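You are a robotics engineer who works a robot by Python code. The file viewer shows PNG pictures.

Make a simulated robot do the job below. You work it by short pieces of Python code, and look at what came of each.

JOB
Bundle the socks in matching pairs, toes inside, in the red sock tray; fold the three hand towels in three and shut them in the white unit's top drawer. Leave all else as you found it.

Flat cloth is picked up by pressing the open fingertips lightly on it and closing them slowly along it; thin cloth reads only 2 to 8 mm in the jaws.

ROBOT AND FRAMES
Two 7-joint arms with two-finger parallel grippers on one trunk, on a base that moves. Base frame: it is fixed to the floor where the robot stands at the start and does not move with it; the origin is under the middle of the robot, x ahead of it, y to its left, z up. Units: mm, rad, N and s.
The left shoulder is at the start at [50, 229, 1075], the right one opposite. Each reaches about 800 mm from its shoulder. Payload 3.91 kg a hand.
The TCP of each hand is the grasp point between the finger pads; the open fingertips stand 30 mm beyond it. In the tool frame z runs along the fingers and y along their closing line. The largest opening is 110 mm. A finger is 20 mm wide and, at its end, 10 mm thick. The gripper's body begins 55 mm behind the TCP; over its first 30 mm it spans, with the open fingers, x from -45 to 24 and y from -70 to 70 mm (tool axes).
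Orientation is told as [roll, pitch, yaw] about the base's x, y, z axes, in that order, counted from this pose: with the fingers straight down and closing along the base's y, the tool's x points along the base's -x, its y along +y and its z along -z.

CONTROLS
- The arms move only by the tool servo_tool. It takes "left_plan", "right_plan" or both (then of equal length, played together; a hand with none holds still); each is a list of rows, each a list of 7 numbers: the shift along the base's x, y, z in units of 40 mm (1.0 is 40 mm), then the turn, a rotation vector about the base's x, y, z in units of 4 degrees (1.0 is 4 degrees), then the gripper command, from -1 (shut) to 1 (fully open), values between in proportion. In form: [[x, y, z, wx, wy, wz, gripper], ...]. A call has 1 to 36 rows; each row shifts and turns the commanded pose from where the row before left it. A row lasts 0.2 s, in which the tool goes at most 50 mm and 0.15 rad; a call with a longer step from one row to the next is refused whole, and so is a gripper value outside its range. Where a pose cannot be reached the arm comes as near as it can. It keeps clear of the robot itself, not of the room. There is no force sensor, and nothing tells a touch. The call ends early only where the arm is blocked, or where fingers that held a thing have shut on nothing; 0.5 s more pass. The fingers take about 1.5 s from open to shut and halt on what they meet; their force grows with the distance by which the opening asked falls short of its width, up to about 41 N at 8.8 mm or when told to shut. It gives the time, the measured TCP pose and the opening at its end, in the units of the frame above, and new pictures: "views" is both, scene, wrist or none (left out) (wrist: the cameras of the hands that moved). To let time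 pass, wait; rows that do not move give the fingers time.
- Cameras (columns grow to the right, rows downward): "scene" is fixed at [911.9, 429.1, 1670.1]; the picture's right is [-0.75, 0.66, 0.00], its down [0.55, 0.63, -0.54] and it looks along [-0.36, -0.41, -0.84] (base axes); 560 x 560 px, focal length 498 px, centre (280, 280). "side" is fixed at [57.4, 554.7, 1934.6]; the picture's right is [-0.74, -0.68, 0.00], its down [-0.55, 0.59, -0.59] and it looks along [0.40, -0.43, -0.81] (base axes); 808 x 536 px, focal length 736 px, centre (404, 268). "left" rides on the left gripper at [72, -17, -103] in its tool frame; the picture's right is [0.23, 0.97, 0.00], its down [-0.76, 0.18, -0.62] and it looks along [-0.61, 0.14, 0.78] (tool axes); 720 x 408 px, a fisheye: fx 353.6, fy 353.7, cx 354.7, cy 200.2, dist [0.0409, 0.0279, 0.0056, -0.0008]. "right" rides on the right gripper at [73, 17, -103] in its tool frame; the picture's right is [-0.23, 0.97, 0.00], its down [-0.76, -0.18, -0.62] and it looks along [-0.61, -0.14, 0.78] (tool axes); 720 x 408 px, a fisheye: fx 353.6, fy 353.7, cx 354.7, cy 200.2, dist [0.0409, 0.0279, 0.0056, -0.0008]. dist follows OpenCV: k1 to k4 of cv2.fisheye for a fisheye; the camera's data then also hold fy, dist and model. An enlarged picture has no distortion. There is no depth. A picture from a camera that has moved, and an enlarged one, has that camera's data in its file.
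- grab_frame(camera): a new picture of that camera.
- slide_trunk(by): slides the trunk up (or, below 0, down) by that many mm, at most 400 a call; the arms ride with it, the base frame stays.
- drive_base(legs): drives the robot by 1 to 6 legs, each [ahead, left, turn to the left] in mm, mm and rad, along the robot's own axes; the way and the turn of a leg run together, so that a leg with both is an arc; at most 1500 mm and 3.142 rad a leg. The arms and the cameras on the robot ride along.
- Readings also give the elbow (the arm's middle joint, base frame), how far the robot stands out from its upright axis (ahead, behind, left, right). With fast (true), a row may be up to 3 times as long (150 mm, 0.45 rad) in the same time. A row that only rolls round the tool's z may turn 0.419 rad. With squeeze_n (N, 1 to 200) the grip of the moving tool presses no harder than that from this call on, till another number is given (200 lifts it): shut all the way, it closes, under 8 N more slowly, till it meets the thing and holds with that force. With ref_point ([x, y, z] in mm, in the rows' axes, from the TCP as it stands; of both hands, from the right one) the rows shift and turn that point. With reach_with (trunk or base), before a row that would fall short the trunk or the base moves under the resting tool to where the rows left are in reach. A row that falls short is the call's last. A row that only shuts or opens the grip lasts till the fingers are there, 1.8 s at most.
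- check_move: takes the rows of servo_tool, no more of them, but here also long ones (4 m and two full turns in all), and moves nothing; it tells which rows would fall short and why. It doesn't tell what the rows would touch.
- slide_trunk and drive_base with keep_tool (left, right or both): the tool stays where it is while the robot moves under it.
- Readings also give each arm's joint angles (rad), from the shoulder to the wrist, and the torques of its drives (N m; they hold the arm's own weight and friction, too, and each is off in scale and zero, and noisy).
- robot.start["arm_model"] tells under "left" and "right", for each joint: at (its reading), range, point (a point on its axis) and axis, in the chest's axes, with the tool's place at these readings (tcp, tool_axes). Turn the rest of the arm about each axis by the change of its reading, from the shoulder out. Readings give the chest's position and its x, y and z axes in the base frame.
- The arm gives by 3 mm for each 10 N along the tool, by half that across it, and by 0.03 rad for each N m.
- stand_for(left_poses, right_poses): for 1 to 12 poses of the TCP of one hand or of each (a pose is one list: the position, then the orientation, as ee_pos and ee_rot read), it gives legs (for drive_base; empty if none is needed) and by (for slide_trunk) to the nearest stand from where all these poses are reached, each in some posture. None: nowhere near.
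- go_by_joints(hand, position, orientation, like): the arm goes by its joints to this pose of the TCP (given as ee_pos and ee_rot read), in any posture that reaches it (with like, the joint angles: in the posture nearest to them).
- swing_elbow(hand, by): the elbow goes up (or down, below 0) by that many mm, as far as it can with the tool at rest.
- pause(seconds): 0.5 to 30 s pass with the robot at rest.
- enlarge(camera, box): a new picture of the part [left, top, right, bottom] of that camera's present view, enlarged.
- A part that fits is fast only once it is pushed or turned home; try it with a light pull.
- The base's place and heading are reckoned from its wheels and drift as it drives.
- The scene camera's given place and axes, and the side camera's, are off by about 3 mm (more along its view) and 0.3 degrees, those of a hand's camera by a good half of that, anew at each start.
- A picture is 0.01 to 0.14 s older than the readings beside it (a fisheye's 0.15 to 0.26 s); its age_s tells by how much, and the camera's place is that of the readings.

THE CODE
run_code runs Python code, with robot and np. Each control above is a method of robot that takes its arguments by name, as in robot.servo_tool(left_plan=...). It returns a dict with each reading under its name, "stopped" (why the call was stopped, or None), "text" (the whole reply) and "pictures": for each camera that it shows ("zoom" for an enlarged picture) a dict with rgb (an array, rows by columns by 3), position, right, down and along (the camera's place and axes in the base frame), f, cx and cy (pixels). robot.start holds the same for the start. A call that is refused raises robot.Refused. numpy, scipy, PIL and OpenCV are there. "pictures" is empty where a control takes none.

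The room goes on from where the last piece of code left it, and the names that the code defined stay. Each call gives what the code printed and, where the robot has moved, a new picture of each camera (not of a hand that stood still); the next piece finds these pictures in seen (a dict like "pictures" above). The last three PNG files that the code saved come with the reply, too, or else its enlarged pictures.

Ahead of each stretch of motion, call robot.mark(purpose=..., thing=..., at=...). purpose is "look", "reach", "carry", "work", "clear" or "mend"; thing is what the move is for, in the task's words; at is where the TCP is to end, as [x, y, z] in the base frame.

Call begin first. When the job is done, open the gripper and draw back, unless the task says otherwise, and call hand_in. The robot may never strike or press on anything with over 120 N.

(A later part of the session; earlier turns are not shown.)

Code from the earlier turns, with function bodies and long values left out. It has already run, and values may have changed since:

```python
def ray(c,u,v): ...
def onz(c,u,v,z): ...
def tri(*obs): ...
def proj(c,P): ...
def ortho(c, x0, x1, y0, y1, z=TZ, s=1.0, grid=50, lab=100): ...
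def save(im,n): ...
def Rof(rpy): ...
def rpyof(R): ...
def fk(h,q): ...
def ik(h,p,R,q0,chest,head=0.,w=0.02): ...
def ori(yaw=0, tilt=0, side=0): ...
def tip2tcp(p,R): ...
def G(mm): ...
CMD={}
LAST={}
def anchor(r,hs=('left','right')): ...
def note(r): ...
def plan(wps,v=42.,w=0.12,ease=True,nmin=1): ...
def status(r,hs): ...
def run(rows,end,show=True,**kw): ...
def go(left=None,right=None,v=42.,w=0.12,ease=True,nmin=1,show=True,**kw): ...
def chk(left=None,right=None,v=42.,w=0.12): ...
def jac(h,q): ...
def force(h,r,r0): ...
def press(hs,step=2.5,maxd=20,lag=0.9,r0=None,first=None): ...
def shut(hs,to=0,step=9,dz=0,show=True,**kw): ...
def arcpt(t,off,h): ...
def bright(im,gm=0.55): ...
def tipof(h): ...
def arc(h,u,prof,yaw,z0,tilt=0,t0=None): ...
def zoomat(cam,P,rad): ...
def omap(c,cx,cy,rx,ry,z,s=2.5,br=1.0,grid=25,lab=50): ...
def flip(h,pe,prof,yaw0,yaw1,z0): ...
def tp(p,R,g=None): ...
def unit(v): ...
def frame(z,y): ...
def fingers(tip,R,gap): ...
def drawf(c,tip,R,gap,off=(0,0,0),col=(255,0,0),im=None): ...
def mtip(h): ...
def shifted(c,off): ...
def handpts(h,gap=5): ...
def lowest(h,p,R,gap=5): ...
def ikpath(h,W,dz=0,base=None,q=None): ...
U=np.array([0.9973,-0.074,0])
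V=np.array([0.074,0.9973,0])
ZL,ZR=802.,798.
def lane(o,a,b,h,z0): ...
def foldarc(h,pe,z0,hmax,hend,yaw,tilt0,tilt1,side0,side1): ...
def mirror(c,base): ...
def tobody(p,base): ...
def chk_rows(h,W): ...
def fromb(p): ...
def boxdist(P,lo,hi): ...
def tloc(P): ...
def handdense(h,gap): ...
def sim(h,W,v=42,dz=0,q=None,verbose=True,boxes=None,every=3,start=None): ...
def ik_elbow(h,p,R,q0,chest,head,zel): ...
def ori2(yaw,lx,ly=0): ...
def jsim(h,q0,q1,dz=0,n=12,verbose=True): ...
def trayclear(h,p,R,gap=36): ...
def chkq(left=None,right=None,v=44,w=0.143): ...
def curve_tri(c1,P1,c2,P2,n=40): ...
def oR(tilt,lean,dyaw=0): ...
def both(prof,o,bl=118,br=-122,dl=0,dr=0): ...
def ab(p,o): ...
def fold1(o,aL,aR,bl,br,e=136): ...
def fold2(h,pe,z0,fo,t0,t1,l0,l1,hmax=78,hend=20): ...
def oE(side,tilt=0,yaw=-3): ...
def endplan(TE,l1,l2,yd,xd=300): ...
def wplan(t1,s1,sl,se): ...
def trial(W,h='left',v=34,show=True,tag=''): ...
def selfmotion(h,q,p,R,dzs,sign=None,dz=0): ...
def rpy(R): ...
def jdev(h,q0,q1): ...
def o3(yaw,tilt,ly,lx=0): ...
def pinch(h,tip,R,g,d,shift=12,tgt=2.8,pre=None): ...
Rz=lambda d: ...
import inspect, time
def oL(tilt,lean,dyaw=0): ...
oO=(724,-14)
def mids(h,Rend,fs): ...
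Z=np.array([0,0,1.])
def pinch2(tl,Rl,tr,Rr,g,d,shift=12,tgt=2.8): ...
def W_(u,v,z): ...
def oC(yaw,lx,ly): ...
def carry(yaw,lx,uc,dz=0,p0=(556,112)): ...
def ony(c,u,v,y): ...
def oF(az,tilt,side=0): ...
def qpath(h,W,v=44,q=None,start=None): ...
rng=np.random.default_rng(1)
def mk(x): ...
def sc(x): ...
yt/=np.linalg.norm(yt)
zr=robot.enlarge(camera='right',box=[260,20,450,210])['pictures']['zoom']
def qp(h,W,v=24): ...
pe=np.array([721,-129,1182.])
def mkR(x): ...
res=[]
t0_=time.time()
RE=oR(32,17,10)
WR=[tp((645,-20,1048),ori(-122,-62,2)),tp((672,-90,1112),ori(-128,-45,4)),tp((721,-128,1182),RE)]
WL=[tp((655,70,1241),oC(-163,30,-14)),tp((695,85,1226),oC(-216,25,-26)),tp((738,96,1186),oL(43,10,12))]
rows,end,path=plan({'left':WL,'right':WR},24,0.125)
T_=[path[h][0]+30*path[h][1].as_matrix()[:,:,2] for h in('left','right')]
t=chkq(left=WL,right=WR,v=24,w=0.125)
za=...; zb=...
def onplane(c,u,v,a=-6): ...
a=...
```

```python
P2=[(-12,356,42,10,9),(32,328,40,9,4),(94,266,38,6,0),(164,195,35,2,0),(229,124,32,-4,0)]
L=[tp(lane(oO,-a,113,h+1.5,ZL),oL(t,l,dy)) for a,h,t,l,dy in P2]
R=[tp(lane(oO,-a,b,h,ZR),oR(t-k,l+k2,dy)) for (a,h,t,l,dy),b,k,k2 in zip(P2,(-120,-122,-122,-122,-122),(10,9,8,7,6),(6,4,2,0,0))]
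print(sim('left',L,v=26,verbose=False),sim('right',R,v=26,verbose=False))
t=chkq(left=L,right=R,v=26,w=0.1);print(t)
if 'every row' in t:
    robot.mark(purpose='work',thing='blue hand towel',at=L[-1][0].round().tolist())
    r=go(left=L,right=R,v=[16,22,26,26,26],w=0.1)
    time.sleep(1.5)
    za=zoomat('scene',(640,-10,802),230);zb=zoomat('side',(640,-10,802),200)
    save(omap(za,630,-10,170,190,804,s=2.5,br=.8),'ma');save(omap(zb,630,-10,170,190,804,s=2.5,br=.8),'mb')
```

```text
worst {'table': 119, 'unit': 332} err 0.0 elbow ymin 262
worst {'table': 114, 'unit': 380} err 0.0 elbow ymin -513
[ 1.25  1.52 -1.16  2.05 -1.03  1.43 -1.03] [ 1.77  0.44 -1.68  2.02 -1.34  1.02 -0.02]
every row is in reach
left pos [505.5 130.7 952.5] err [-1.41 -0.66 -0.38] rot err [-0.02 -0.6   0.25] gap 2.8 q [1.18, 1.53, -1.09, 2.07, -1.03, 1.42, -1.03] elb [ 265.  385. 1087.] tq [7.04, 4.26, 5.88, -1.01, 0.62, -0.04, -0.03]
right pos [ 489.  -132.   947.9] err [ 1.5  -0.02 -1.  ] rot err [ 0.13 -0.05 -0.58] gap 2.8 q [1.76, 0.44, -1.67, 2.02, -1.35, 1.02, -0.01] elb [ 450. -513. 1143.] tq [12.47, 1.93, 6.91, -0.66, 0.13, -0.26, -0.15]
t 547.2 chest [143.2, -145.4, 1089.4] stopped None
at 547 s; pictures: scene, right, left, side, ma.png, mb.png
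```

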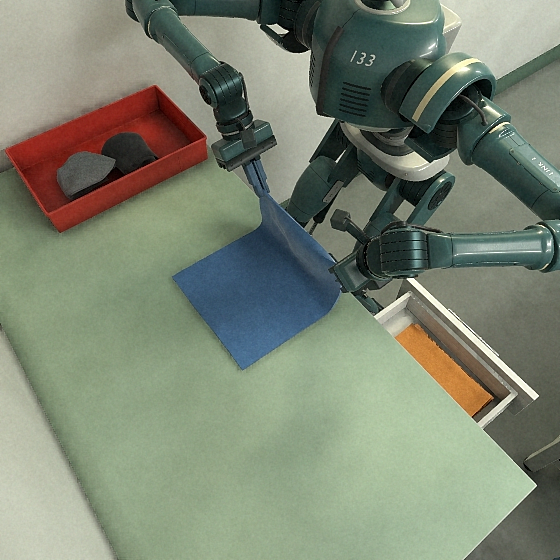

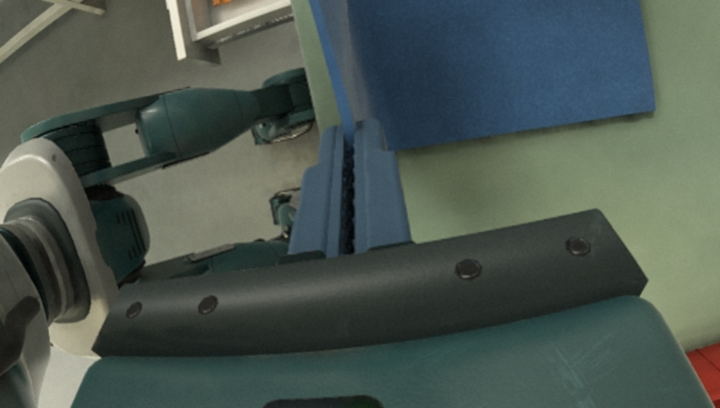

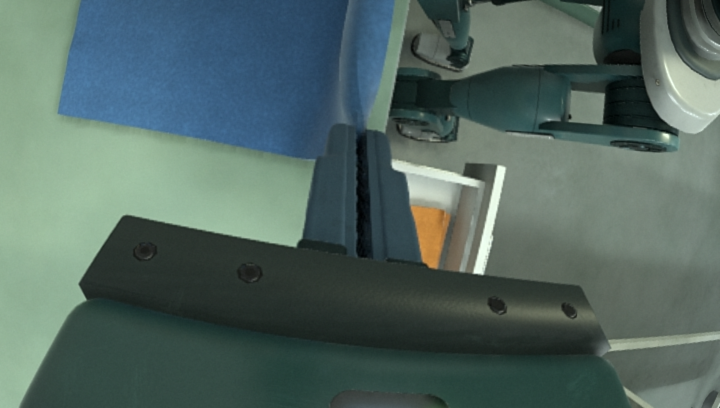

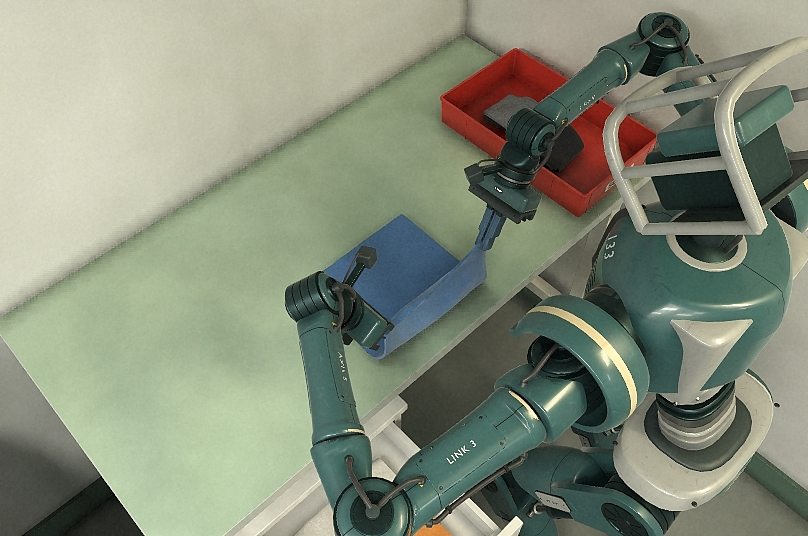

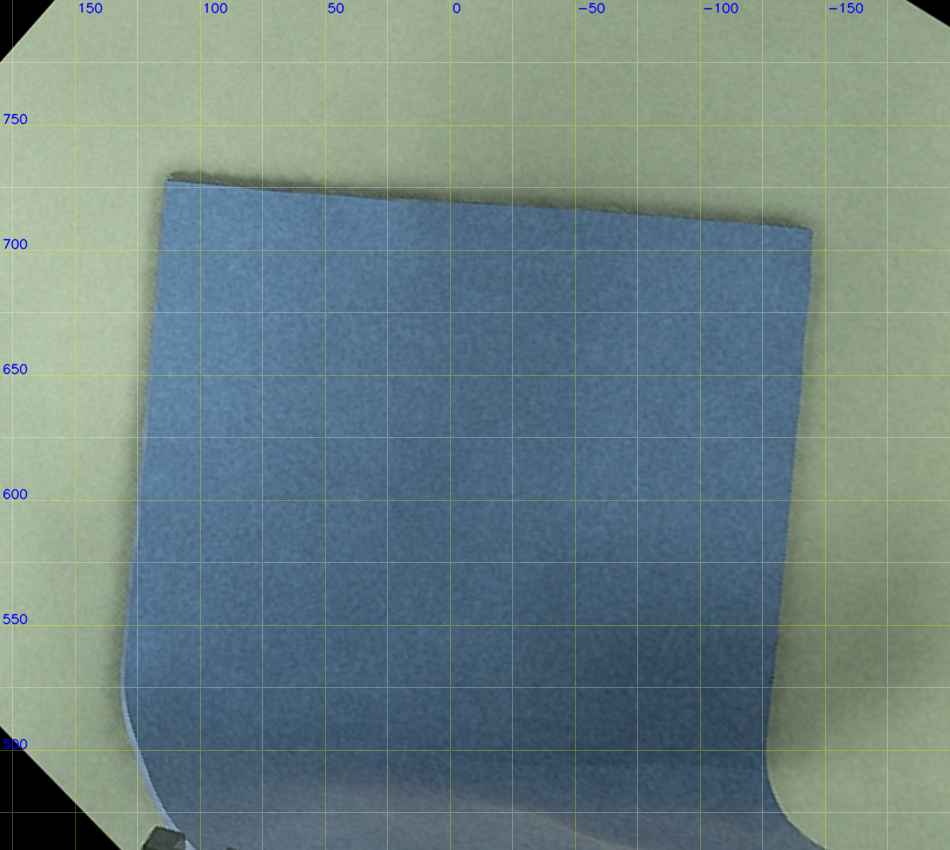

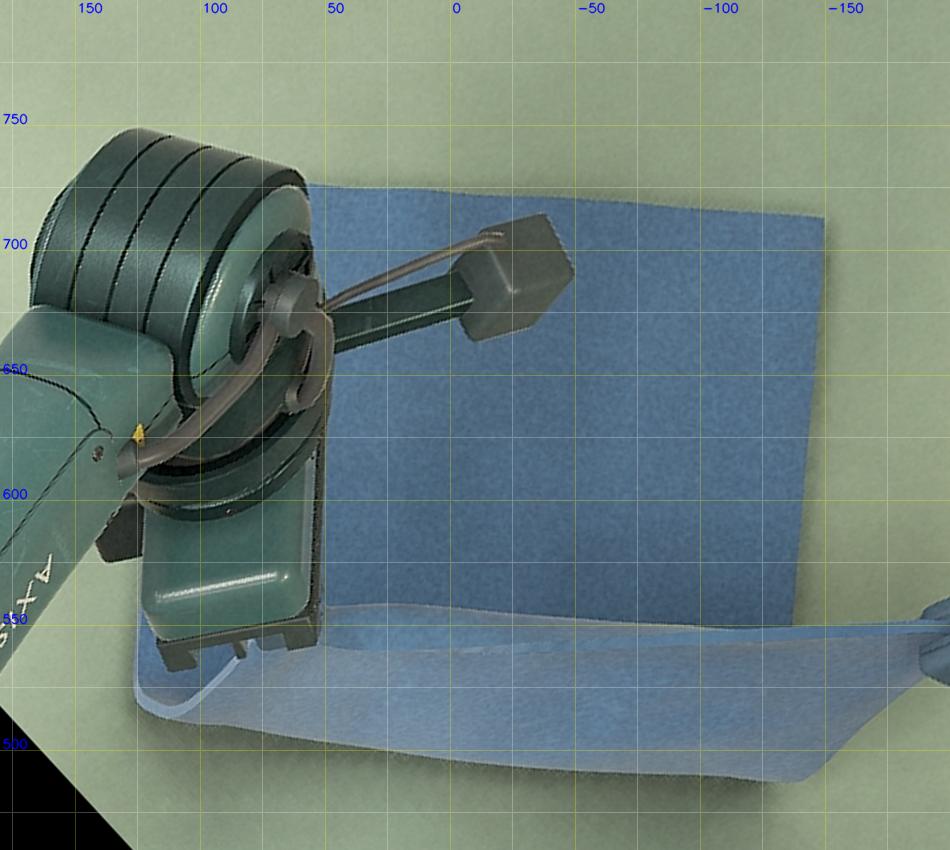

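```python
prof=[(.2,112,31,-11),(.55,83,30,-19),(.85,46,28,-26),(1,17,27,-30)]
aE=(6+134,6+133)
L=[tp(lane(oO,-(229+(aE[0]-229)*f),112,h+1.5,ZL),oL(t,l)) for f,h,t,l in prof]
R=[tp(lane(oO,-(229+(aE[1]-229)*f),-122,h+1,ZR),oR(t-6,l)) for f,h,t,l in prof]
print(sim('left',L,v=22,verbose=False),sim('right',R,v=22,verbose=False))
t=chkq(left=L,right=R,v=22,w=0.1);print(t)
if 'every row' in t:
    robot.mark(purpose='work',thing='blue hand towel',at=L[-1][0].round().tolist())
    r=go(left=L,right=R,v=22,w=0.1)
    za=zoomat('scene',(620,-10,802),230);zb=zoomat('side',(620,-10,802),200)
    save(omap(za,610,-10,170,190,805,s=2.5,br=.8),'ma');save(omap(zb,610,-10,170,190,805,s=2.5,br=.8),'mb')
```

```text
worst {'table': 9, 'unit': 222} err 0.0 elbow ymin 301
worst {'table': 5, 'unit': 286} err 0.0 elbow ymin -510
[ 1.18  0.93 -1.26  1.29 -1.16  1.78 -1.06] [ 1.43  0.17 -1.67  1.15 -1.01  1.39 -0.59]
every row is in reach
left pos [605.6 120.8 843. ] err [-1.39  0.15 -0.65] rot err [ 0.13 -0.5   0.35] gap 2.8 q [1.2, 0.94, -1.3, 1.31, -1.15, 1.76, -1.06] elb [ 414.  304. 1022.] tq [13.33, 3.01, 5.36, 0.43, 0.5, 0.37, 0.08]
right pos [ 590.4 -137.   839.2] err [ 0.88  0.14 -1.05] rot err [ 0.11 -0.25 -0.59] gap 2.8 q [1.44, 0.18, -1.68, 1.16, -1.0, 1.38, -0.59] elb [ 478. -435. 1046.] tq [15.93, 1.56, 6.0, 0.99, 0.43, 0.07, -0.01]
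t 549.6 chest [143.3, -145.2, 1088.9] stopped None
at 550 s; pictures: scene, right, left, side, ma.png, mb.png
```

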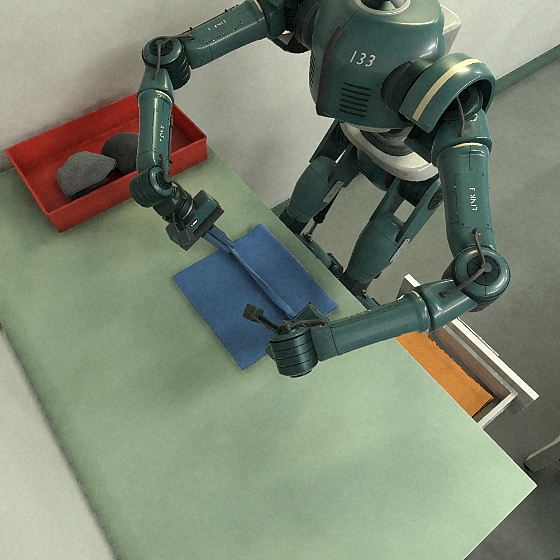

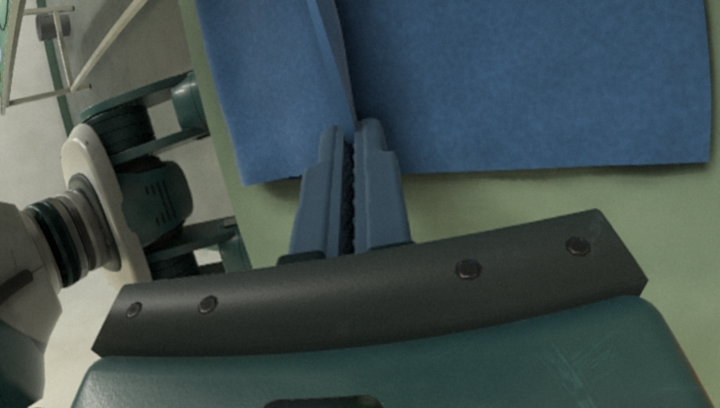

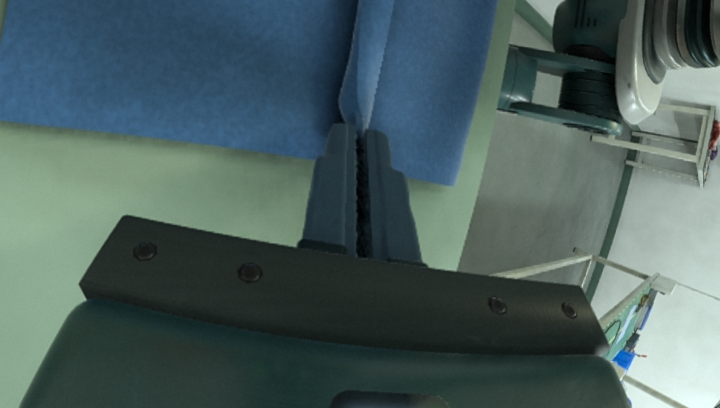

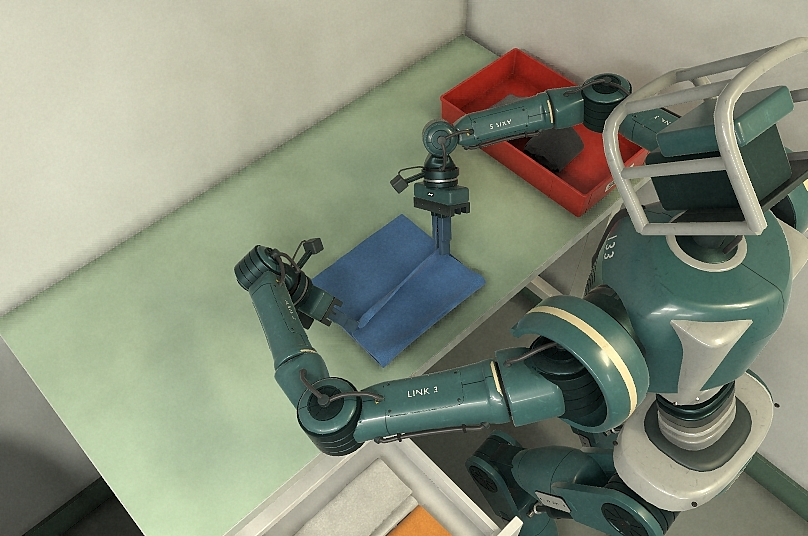

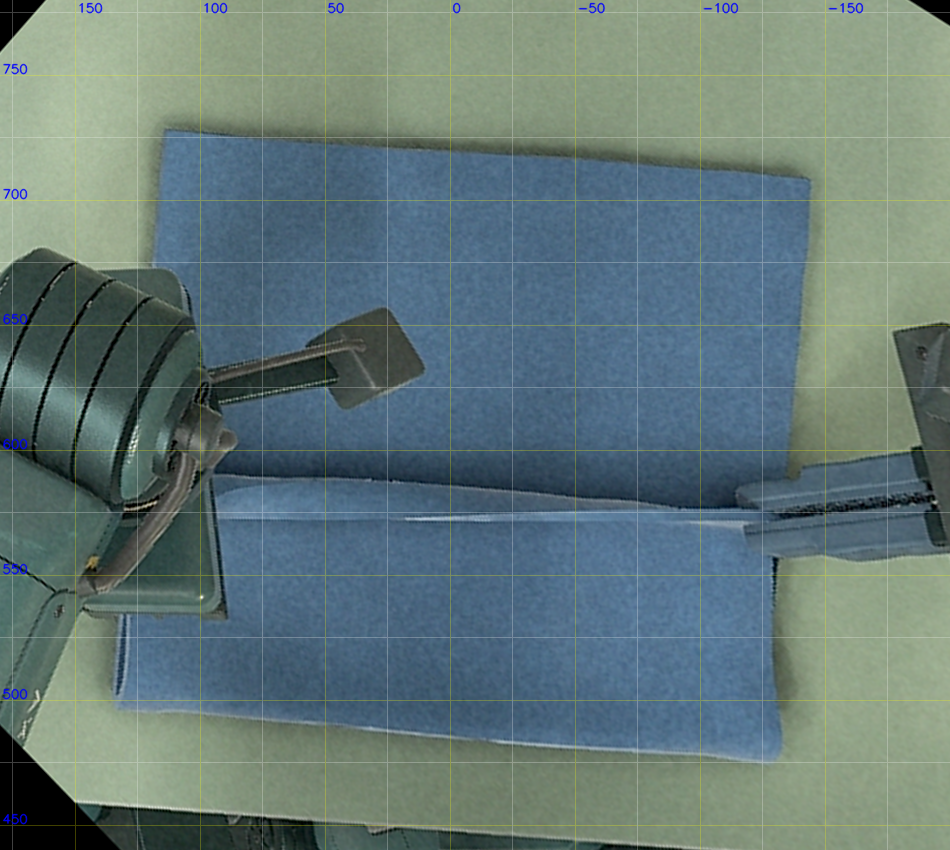

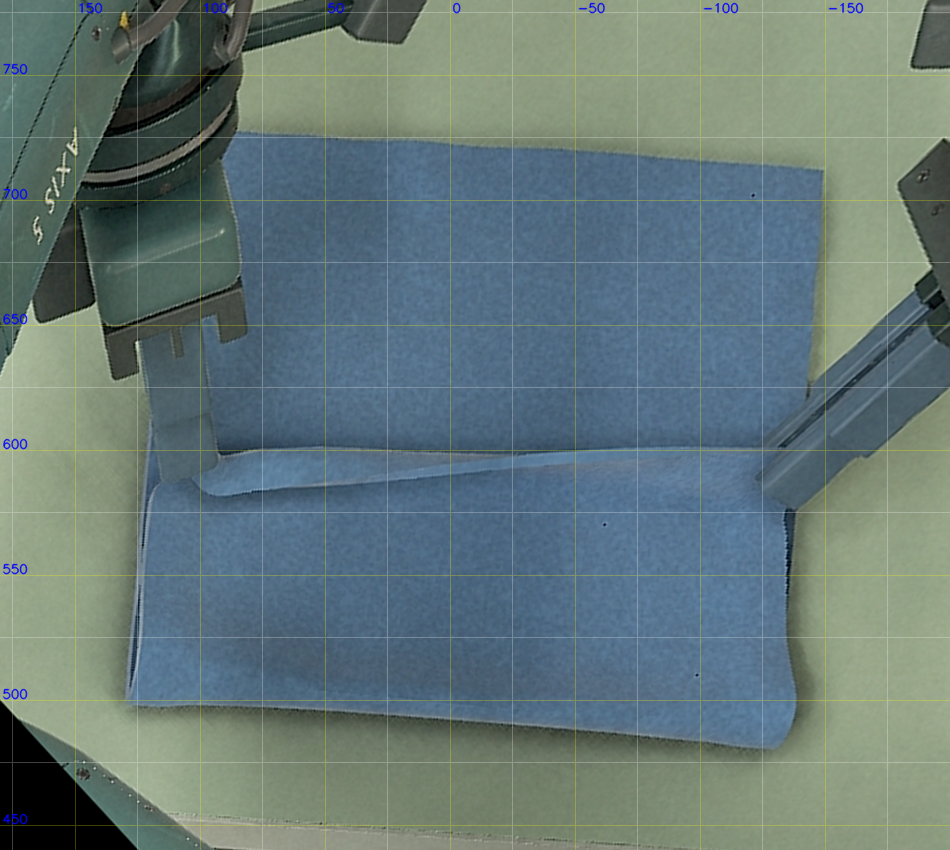

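```python
zl=robot.enlarge(camera='left',box=[270,0,450,170])['pictures']['zoom'];zr=robot.enlarge(camera='right',box=[260,0,440,170])['pictures']['zoom']
save(bright(np.hstack([zl['rgb'],zr['rgb']]),.65),'w')
za=zoomat('scene',(580,10,815),130);zb=zoomat('side',(585,50,815),70);save(bright(za['rgb'],.7),'za');save(bright(zb['rgb'],.7),'zb')
```

```text
at 550 s; pictures: w.png, za.png, zb.png
```

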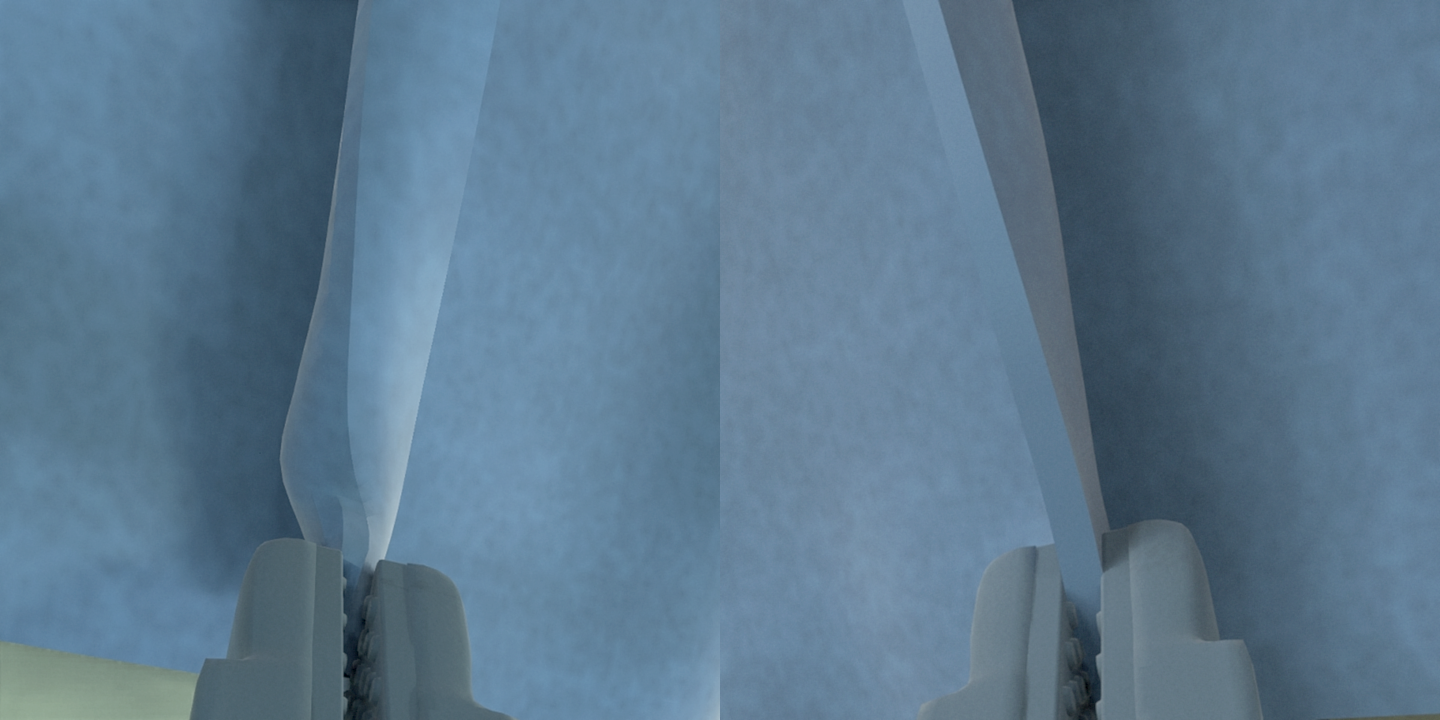

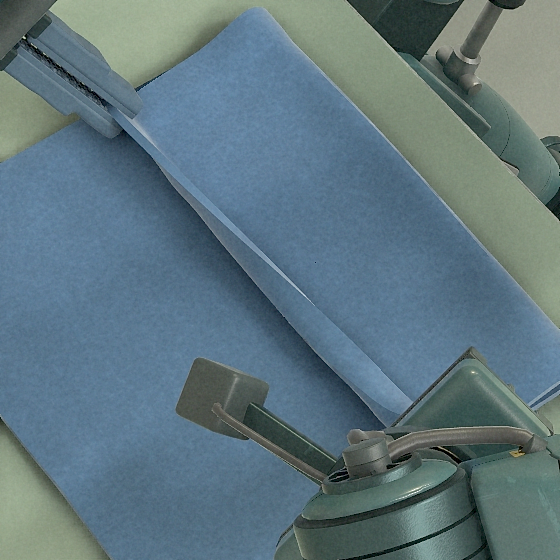

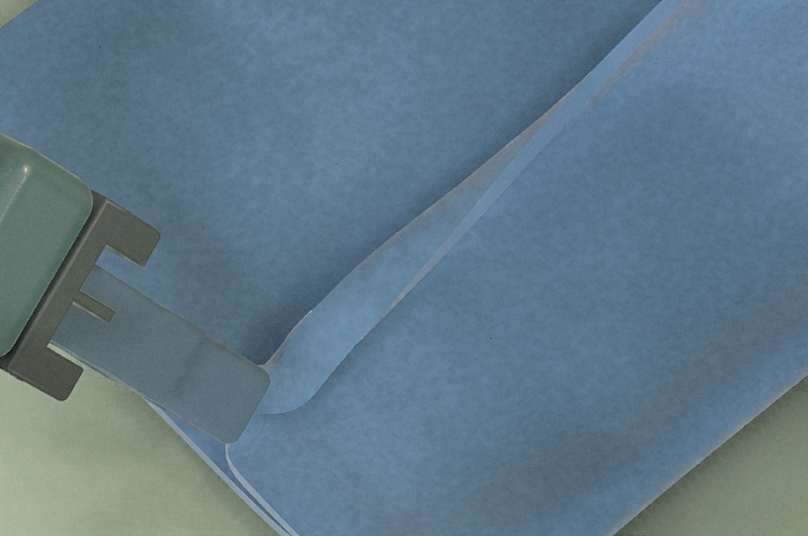

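```python
tl,tr=tipof('left'),tipof('right');Rl,Rr=CMD['left'][1],CMD['right'][1]
sl=U*8;sr=U*5
L1=[tp(tl+sl,Rl,G(0)),tp(tl+sl+U*2+Z*4,Rl,G(19)),tp(tl+sl+U*30+Z*4-V*4,Rl,G(19))]
R1=[tp(tr+sr,Rr,G(0)),tp(tr+sr+U*2+Z*4,Rr,G(19)),tp(tr+sr+U*30+Z*4,Rr,G(19))]
robot.mark(purpose='clear',thing='blue hand towel',at=L1[-1][0].round().tolist())
r=go(left=L1,right=R1,v=[6,1.7,10],w=0.1,ease=False,show=False,views='wrist')
time.sleep(1)
za=zoomat('scene',(620,-10,802),230);zb=zoomat('side',(620,-10,802),200)
save(omap(za,610,-10,170,190,807,s=2.5,br=.7),'ma');save(omap(zb,610,-10,170,190,807,s=2.5,br=.7),'mb')
```

```text
at 551 s; pictures: scene, right, left, side, ma.png, mb.png
```

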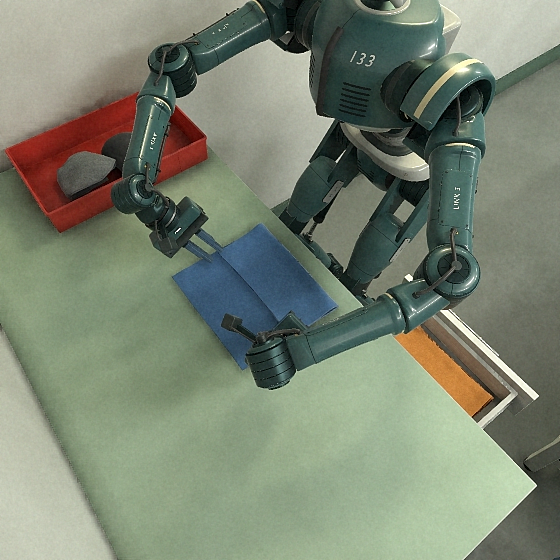

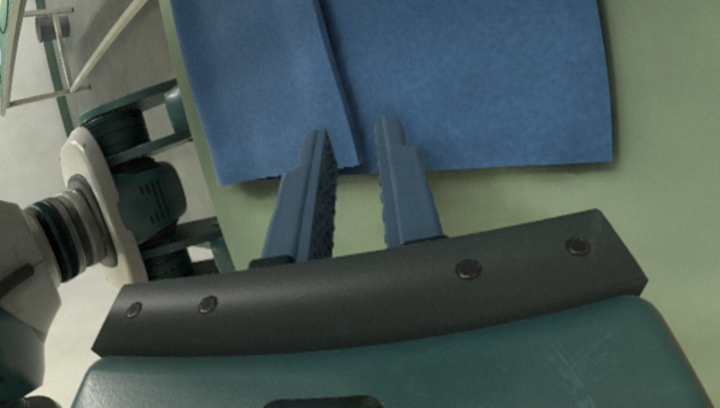

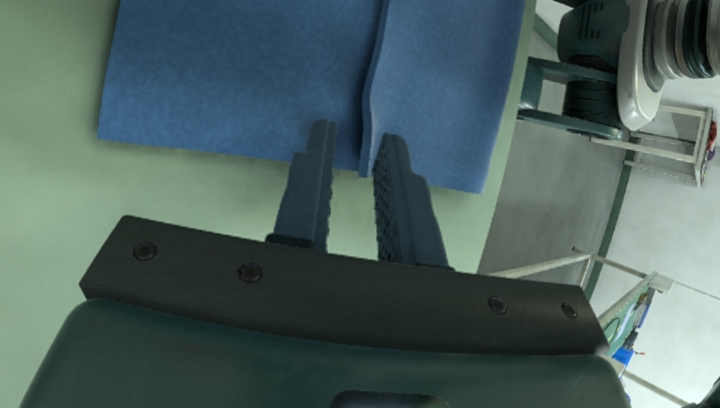

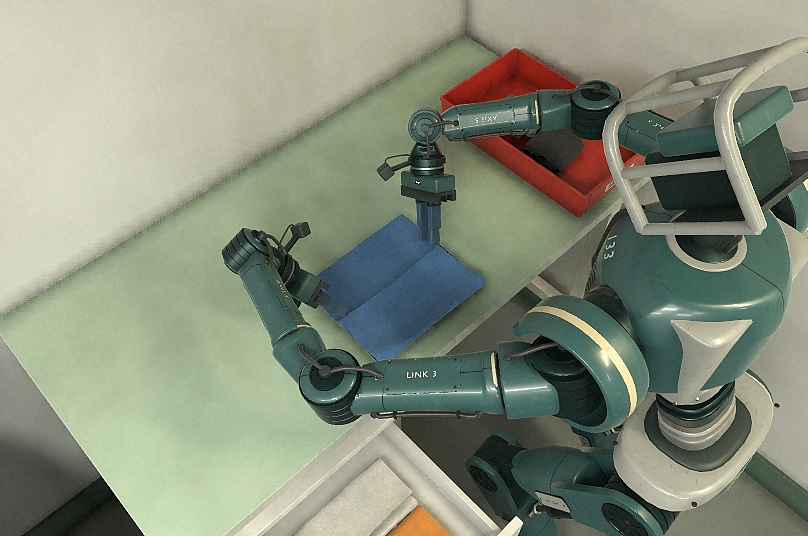

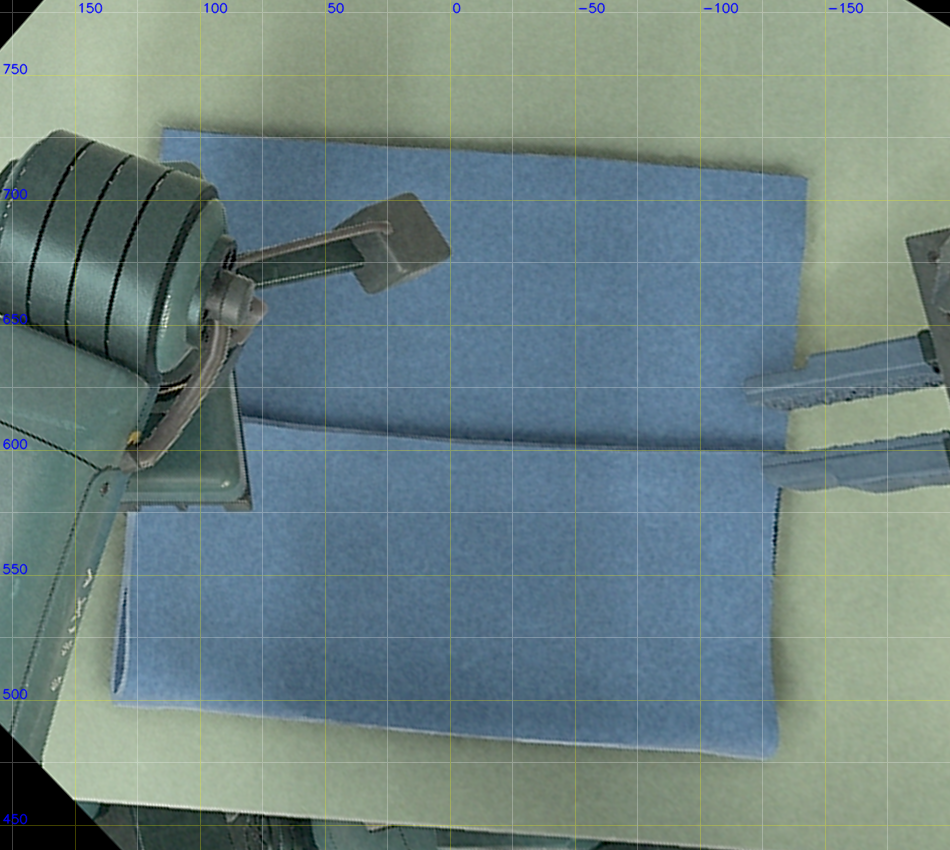

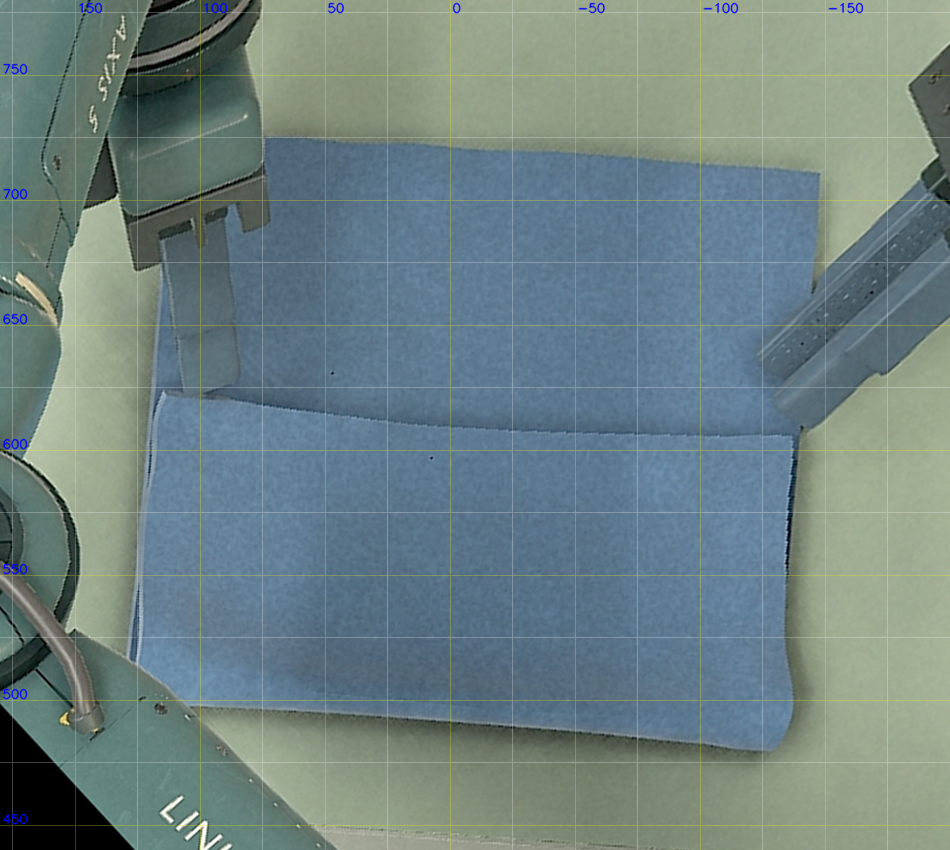

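```python
cl,cr=seen['left'],seen['right']
cL=onz(cl,97,139,ZL+4);cR=onz(cr,612,162,ZR+3);print(cL,cR)
RLp=oL(0,-4,0);RRp=oR(14,-4,0)
hl=np.r_[(cL-13*U-18*V)[:2],ZL+1.5];hr=np.r_[(cR-16*U+21*V)[:2],ZR];print(hl,hr)
tl,tr=tipof('left'),tipof('right')
L2=[tp(tl+U*30+Z*18,oL(18,-22,0),G(26)),tp(hl+Z*24,RLp,G(36))]
R2=[tp(tr+U*30+Z*18,oR(19,-22,0),G(26)),tp(hr+Z*24,RRp,G(36))]
t=chkq(left=L2,right=R2,v=24,w=0.11);print(t)
robot.mark(purpose='reach',thing='blue hand towel',at=tip2tcp(hl,RLp).round().tolist())
r=go(left=L2,right=R2,v=24,w=0.11,views='wrist')
ims=[]
for h,t_,R_ in(('left',hl,RLp),('right',hr,RRp)):
    z=robot.enlarge(camera=h,box=[230,20,490,230])['pictures']['zoom'];ims.append(drawf(z,t_,R_,36,im=bright(z['rgb'],.7)))
save(np.hstack(ims),'w')
```

```text
[729.84 106.93 806.  ] [ 711.05 -154.89  801.  ]
[715.54  89.94 803.5 ] [ 696.64 -132.76  798.  ]
every row is in reach
left pos [716.6  89.5 856.7] err [-1.03 -0.28 -0.73] rot err [ 0.07 -0.57  0.03] gap 36.2 q [1.41, 0.7, -1.43, 1.25, -1.67, 1.61, -1.03] elb [ 471.  245. 1051.] tq [16.06, 0.83, 5.49, 0.13, -0.05, 0.04, 0.01]
right pos [ 700.5 -140.3  850.1] err [ 2.36 -0.15 -0.94] rot err [ 0.34 -0.14 -0.51] gap 35.2 q [1.55, 0.01, -1.76, 0.88, -1.25, 1.27, -0.74] elb [ 486. -385. 1079.] tq [16.41, 1.0, 5.28, 0.05, 0.14, -0.16, -0.12]
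t 553.6 chest [143.3, -145.1, 1088.9] stopped None
at 554 s; pictures: scene, right, left, side, w.png
```

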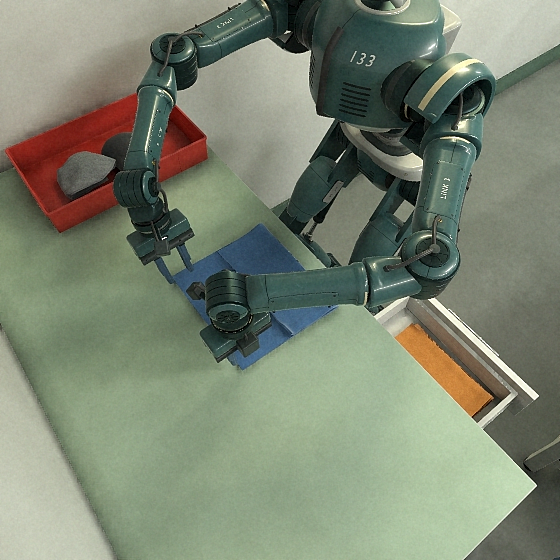

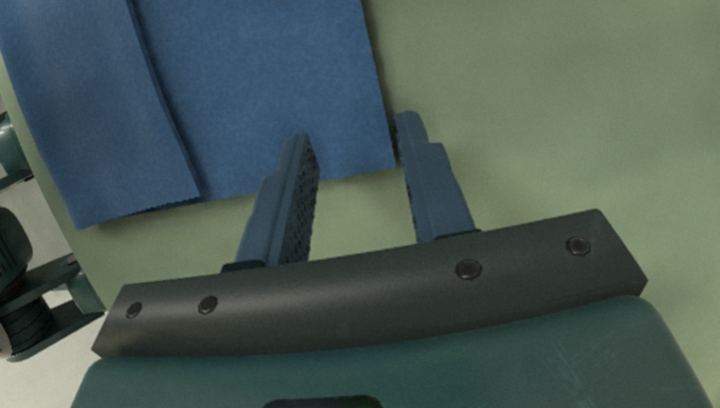

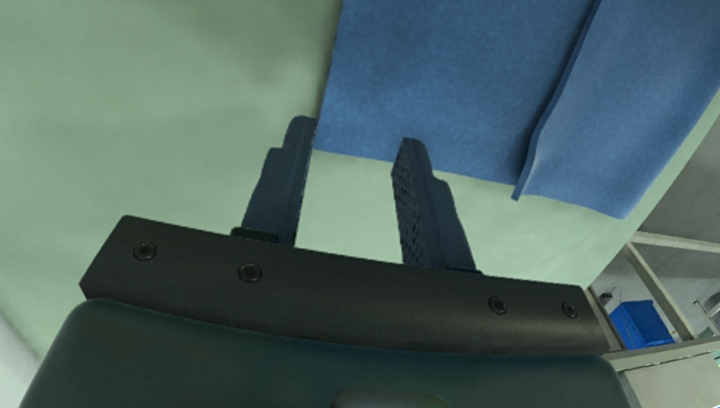

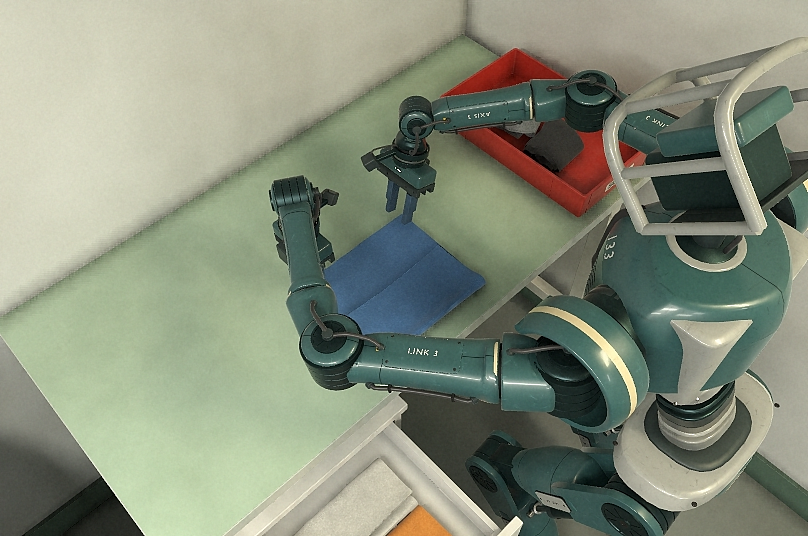

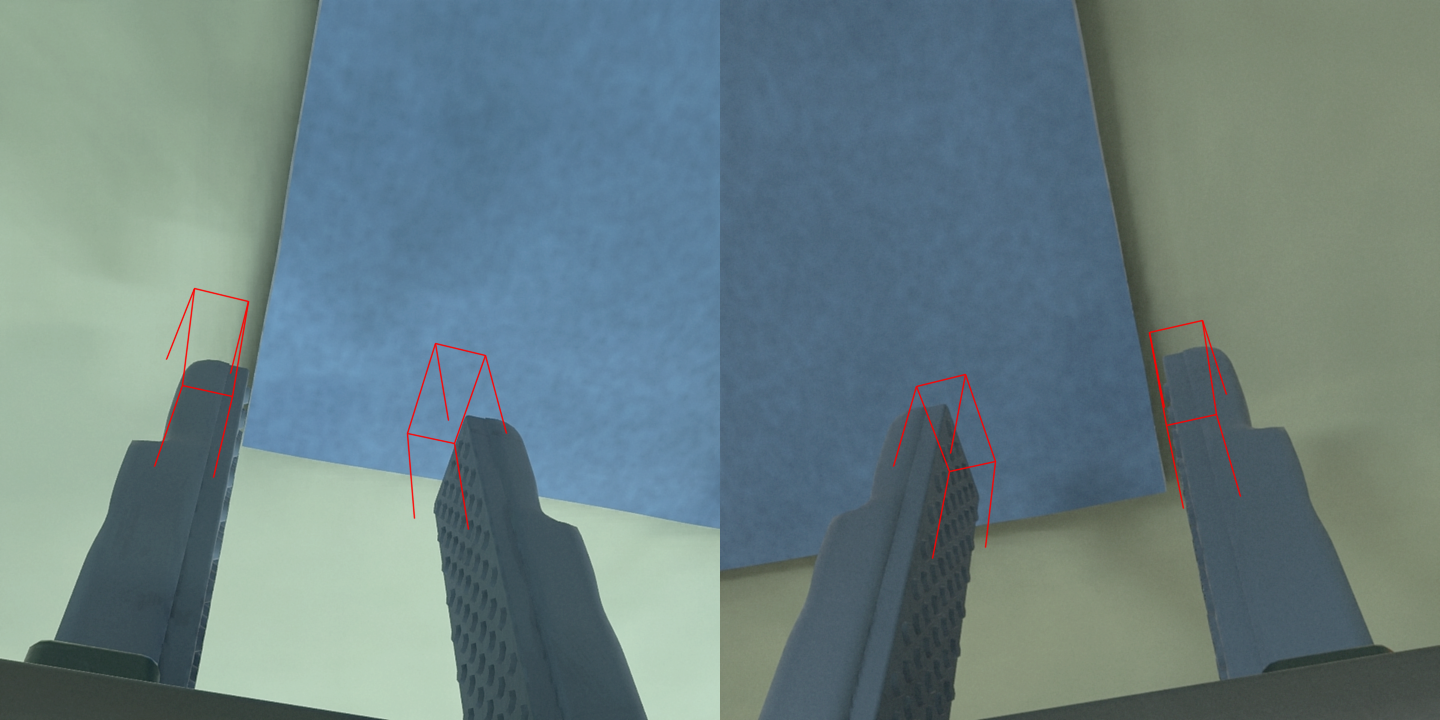

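```python
r=pinch2(hl-Z*2,RLp,hr-Z*1,RRp,36,-U)
print(tipof('left'),tipof('right'))
```

```text
left pos [716.4  90.2 832.5] err [-1.23  0.42  1.07] rot err [-0.17 -0.72  0.03] gap 36.2 q [1.37, 0.69, -1.44, 1.23, -1.68, 1.57, -1.04] elb [ 470.  243. 1041.] tq [13.96, 0.61, 4.54, -0.09, 0.11, 0.08, -0.06]
right pos [ 700.3 -140.6  828.3] err [ 2.16 -0.45  2.26] rot err [ 0.4  -0.15 -0.51] gap 35.2 q [1.51, 0.0, -1.77, 0.86, -1.26, 1.24, -0.76] elb [ 485. -382. 1066.] tq [14.16, 1.08, 3.78, -0.51, -0.14, 0.06, -0.19]
t 554.9 chest [142.7, -145.4, 1089.2] stopped None
left dz -1.7269154235596487
right dz -0.5375729582477105
left pos [704.8  89.8 833. ] err [-0.86 -0.87  3.3 ] rot err [-0.31 -1.   -0.08] gap 8.8 q [1.36, 0.73, -1.44, 1.3, -1.69, 1.56, -1.01] elb [ 464.  253. 1041.] tq [11.44, 1.19, 3.63, 0.28, 0.18, 0.23, 0.01]
right pos [ 688.7 -138.8  829.1] err [2.53 0.46 3.6 ] rot err [ 0.32 -0.36 -0.51] gap 4.4 q [1.53, 0.03, -1.8, 0.95, -1.24, 1.2, -0.71] elb [ 486. -391. 1073.] tq [12.36, 1.81, 2.79, -0.11, -0.19, 0.38, -0.11]
t 561.0 chest [142.5, -145.5, 1089.5] stopped None
[703.58  90.83 799.77] [ 684.68 -131.87  796.46]
at 561 s; pictures: scene, right, left, side, z1.png
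```

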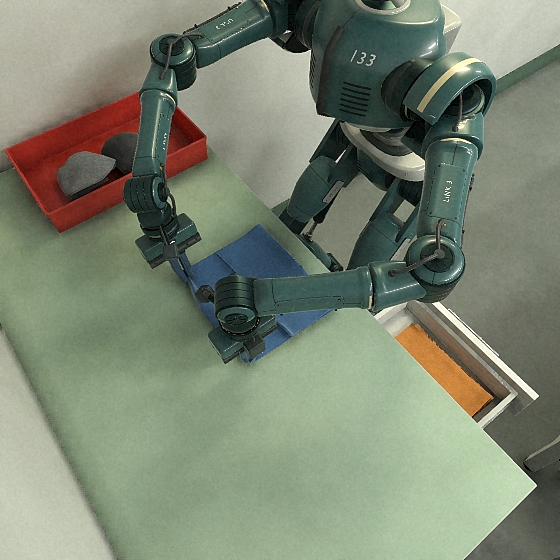

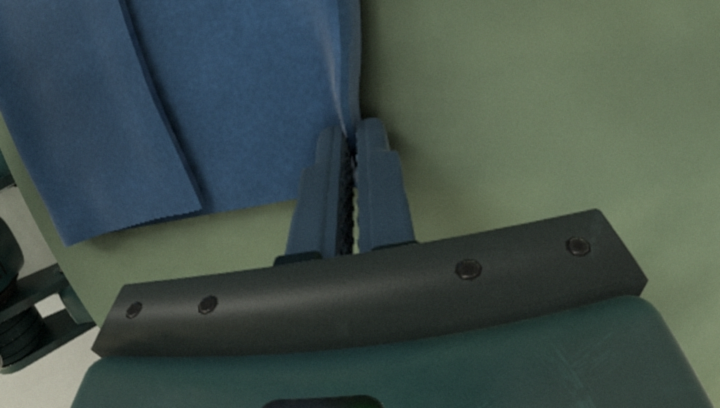

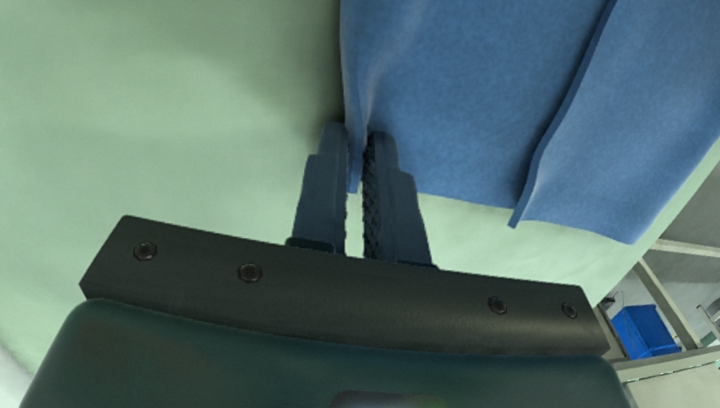

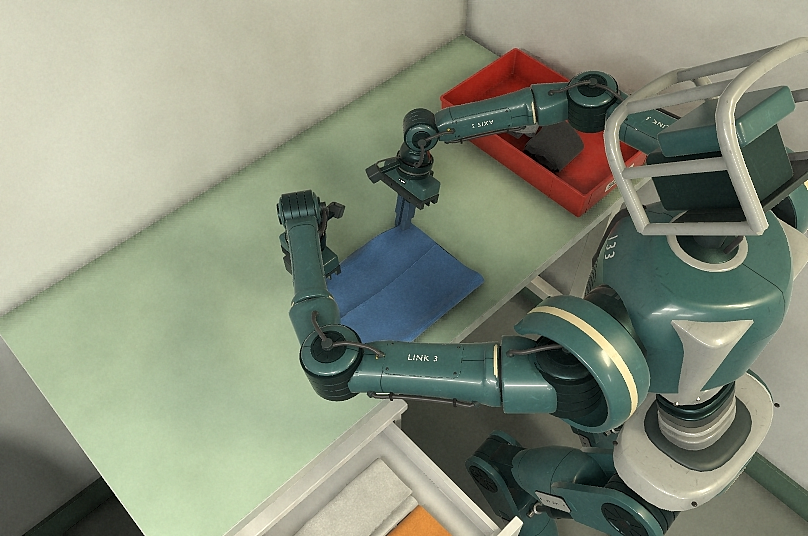

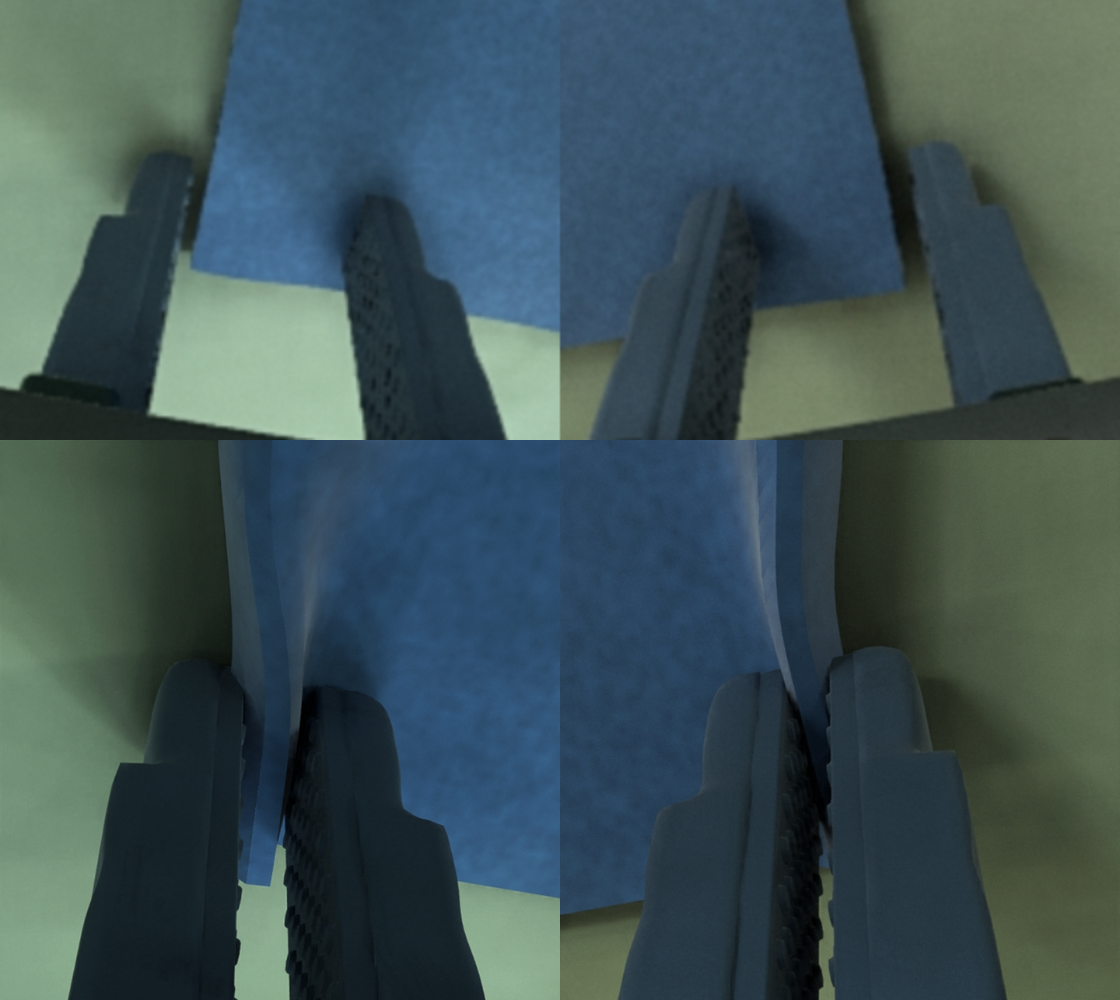

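```python
peL=(tipof('left')-167*U)[:2];peR=(tipof('right')-160*U)[:2]
L=fold2('left',peL,ZL+1.5,oL,0,15,-4,11,hmax=77);R=fold2('right',peR,ZR,oR,14,18,-4,14,hmax=74)
print(sim('left',L,v=22,verbose=False),sim('right',R,v=22,verbose=False))
t=chkq(left=L,right=R,v=22,w=0.1);print(t)
if 'every row' in t:
    robot.mark(purpose='work',thing='blue hand towel',at=L[-1][0].round().tolist())
    r=go(left=L,right=R,v=[10,18,21,21,20],w=0.1)
    za=zoomat('scene',(560,-10,802),200);zb=zoomat('side',(560,-10,802),170)
    save(omap(za,560,-10,140,190,810,s=2.5,br=.7),'ma');save(omap(zb,560,-10,140,190,810,s=2.5,br=.7),'mb')
    za=zoomat('scene',(555,120,815),75);save(bright(za['rgb'],.7),'za')
```

```text
worst {'table': 7, 'unit': 220} err 0.0 elbow ymin 252
worst {'table': 2, 'unit': 282} err 0.0 elbow ymin -468
[ 1.21  1.43 -1.39  2.22 -1.67  1.13 -0.81] [ 1.73  0.26 -1.95  2.02 -1.92  0.94  0.28]
every row is in reach
left pos [530.4 111.  851.4] err [-1.68 -0.34 -0.54] rot err [-0.12 -0.51  0.29] gap 4.0 q [1.2, 1.44, -1.4, 2.23, -1.68, 1.12, -0.8] elb [ 292.  379. 1071.] tq [7.16, 3.53, 5.31, 0.11, 0.03, -0.16, -0.05]
right pos [ 518.6 -128.5  845. ] err [ 1.05  0.27 -0.69] rot err [ 0.38 -0.09 -0.33] gap 4.0 q [1.76, 0.26, -1.98, 2.02, -1.92, 0.91, 0.3] elb [ 471. -461. 1139.] tq [12.15, 2.44, 5.88, -0.13, -0.46, 0.02, -0.06]
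t 564.7 chest [143.3, -145.3, 1089.6] stopped None
at 565 s; pictures: scene, right, left, side, ma.png, mb.png, za.png
```

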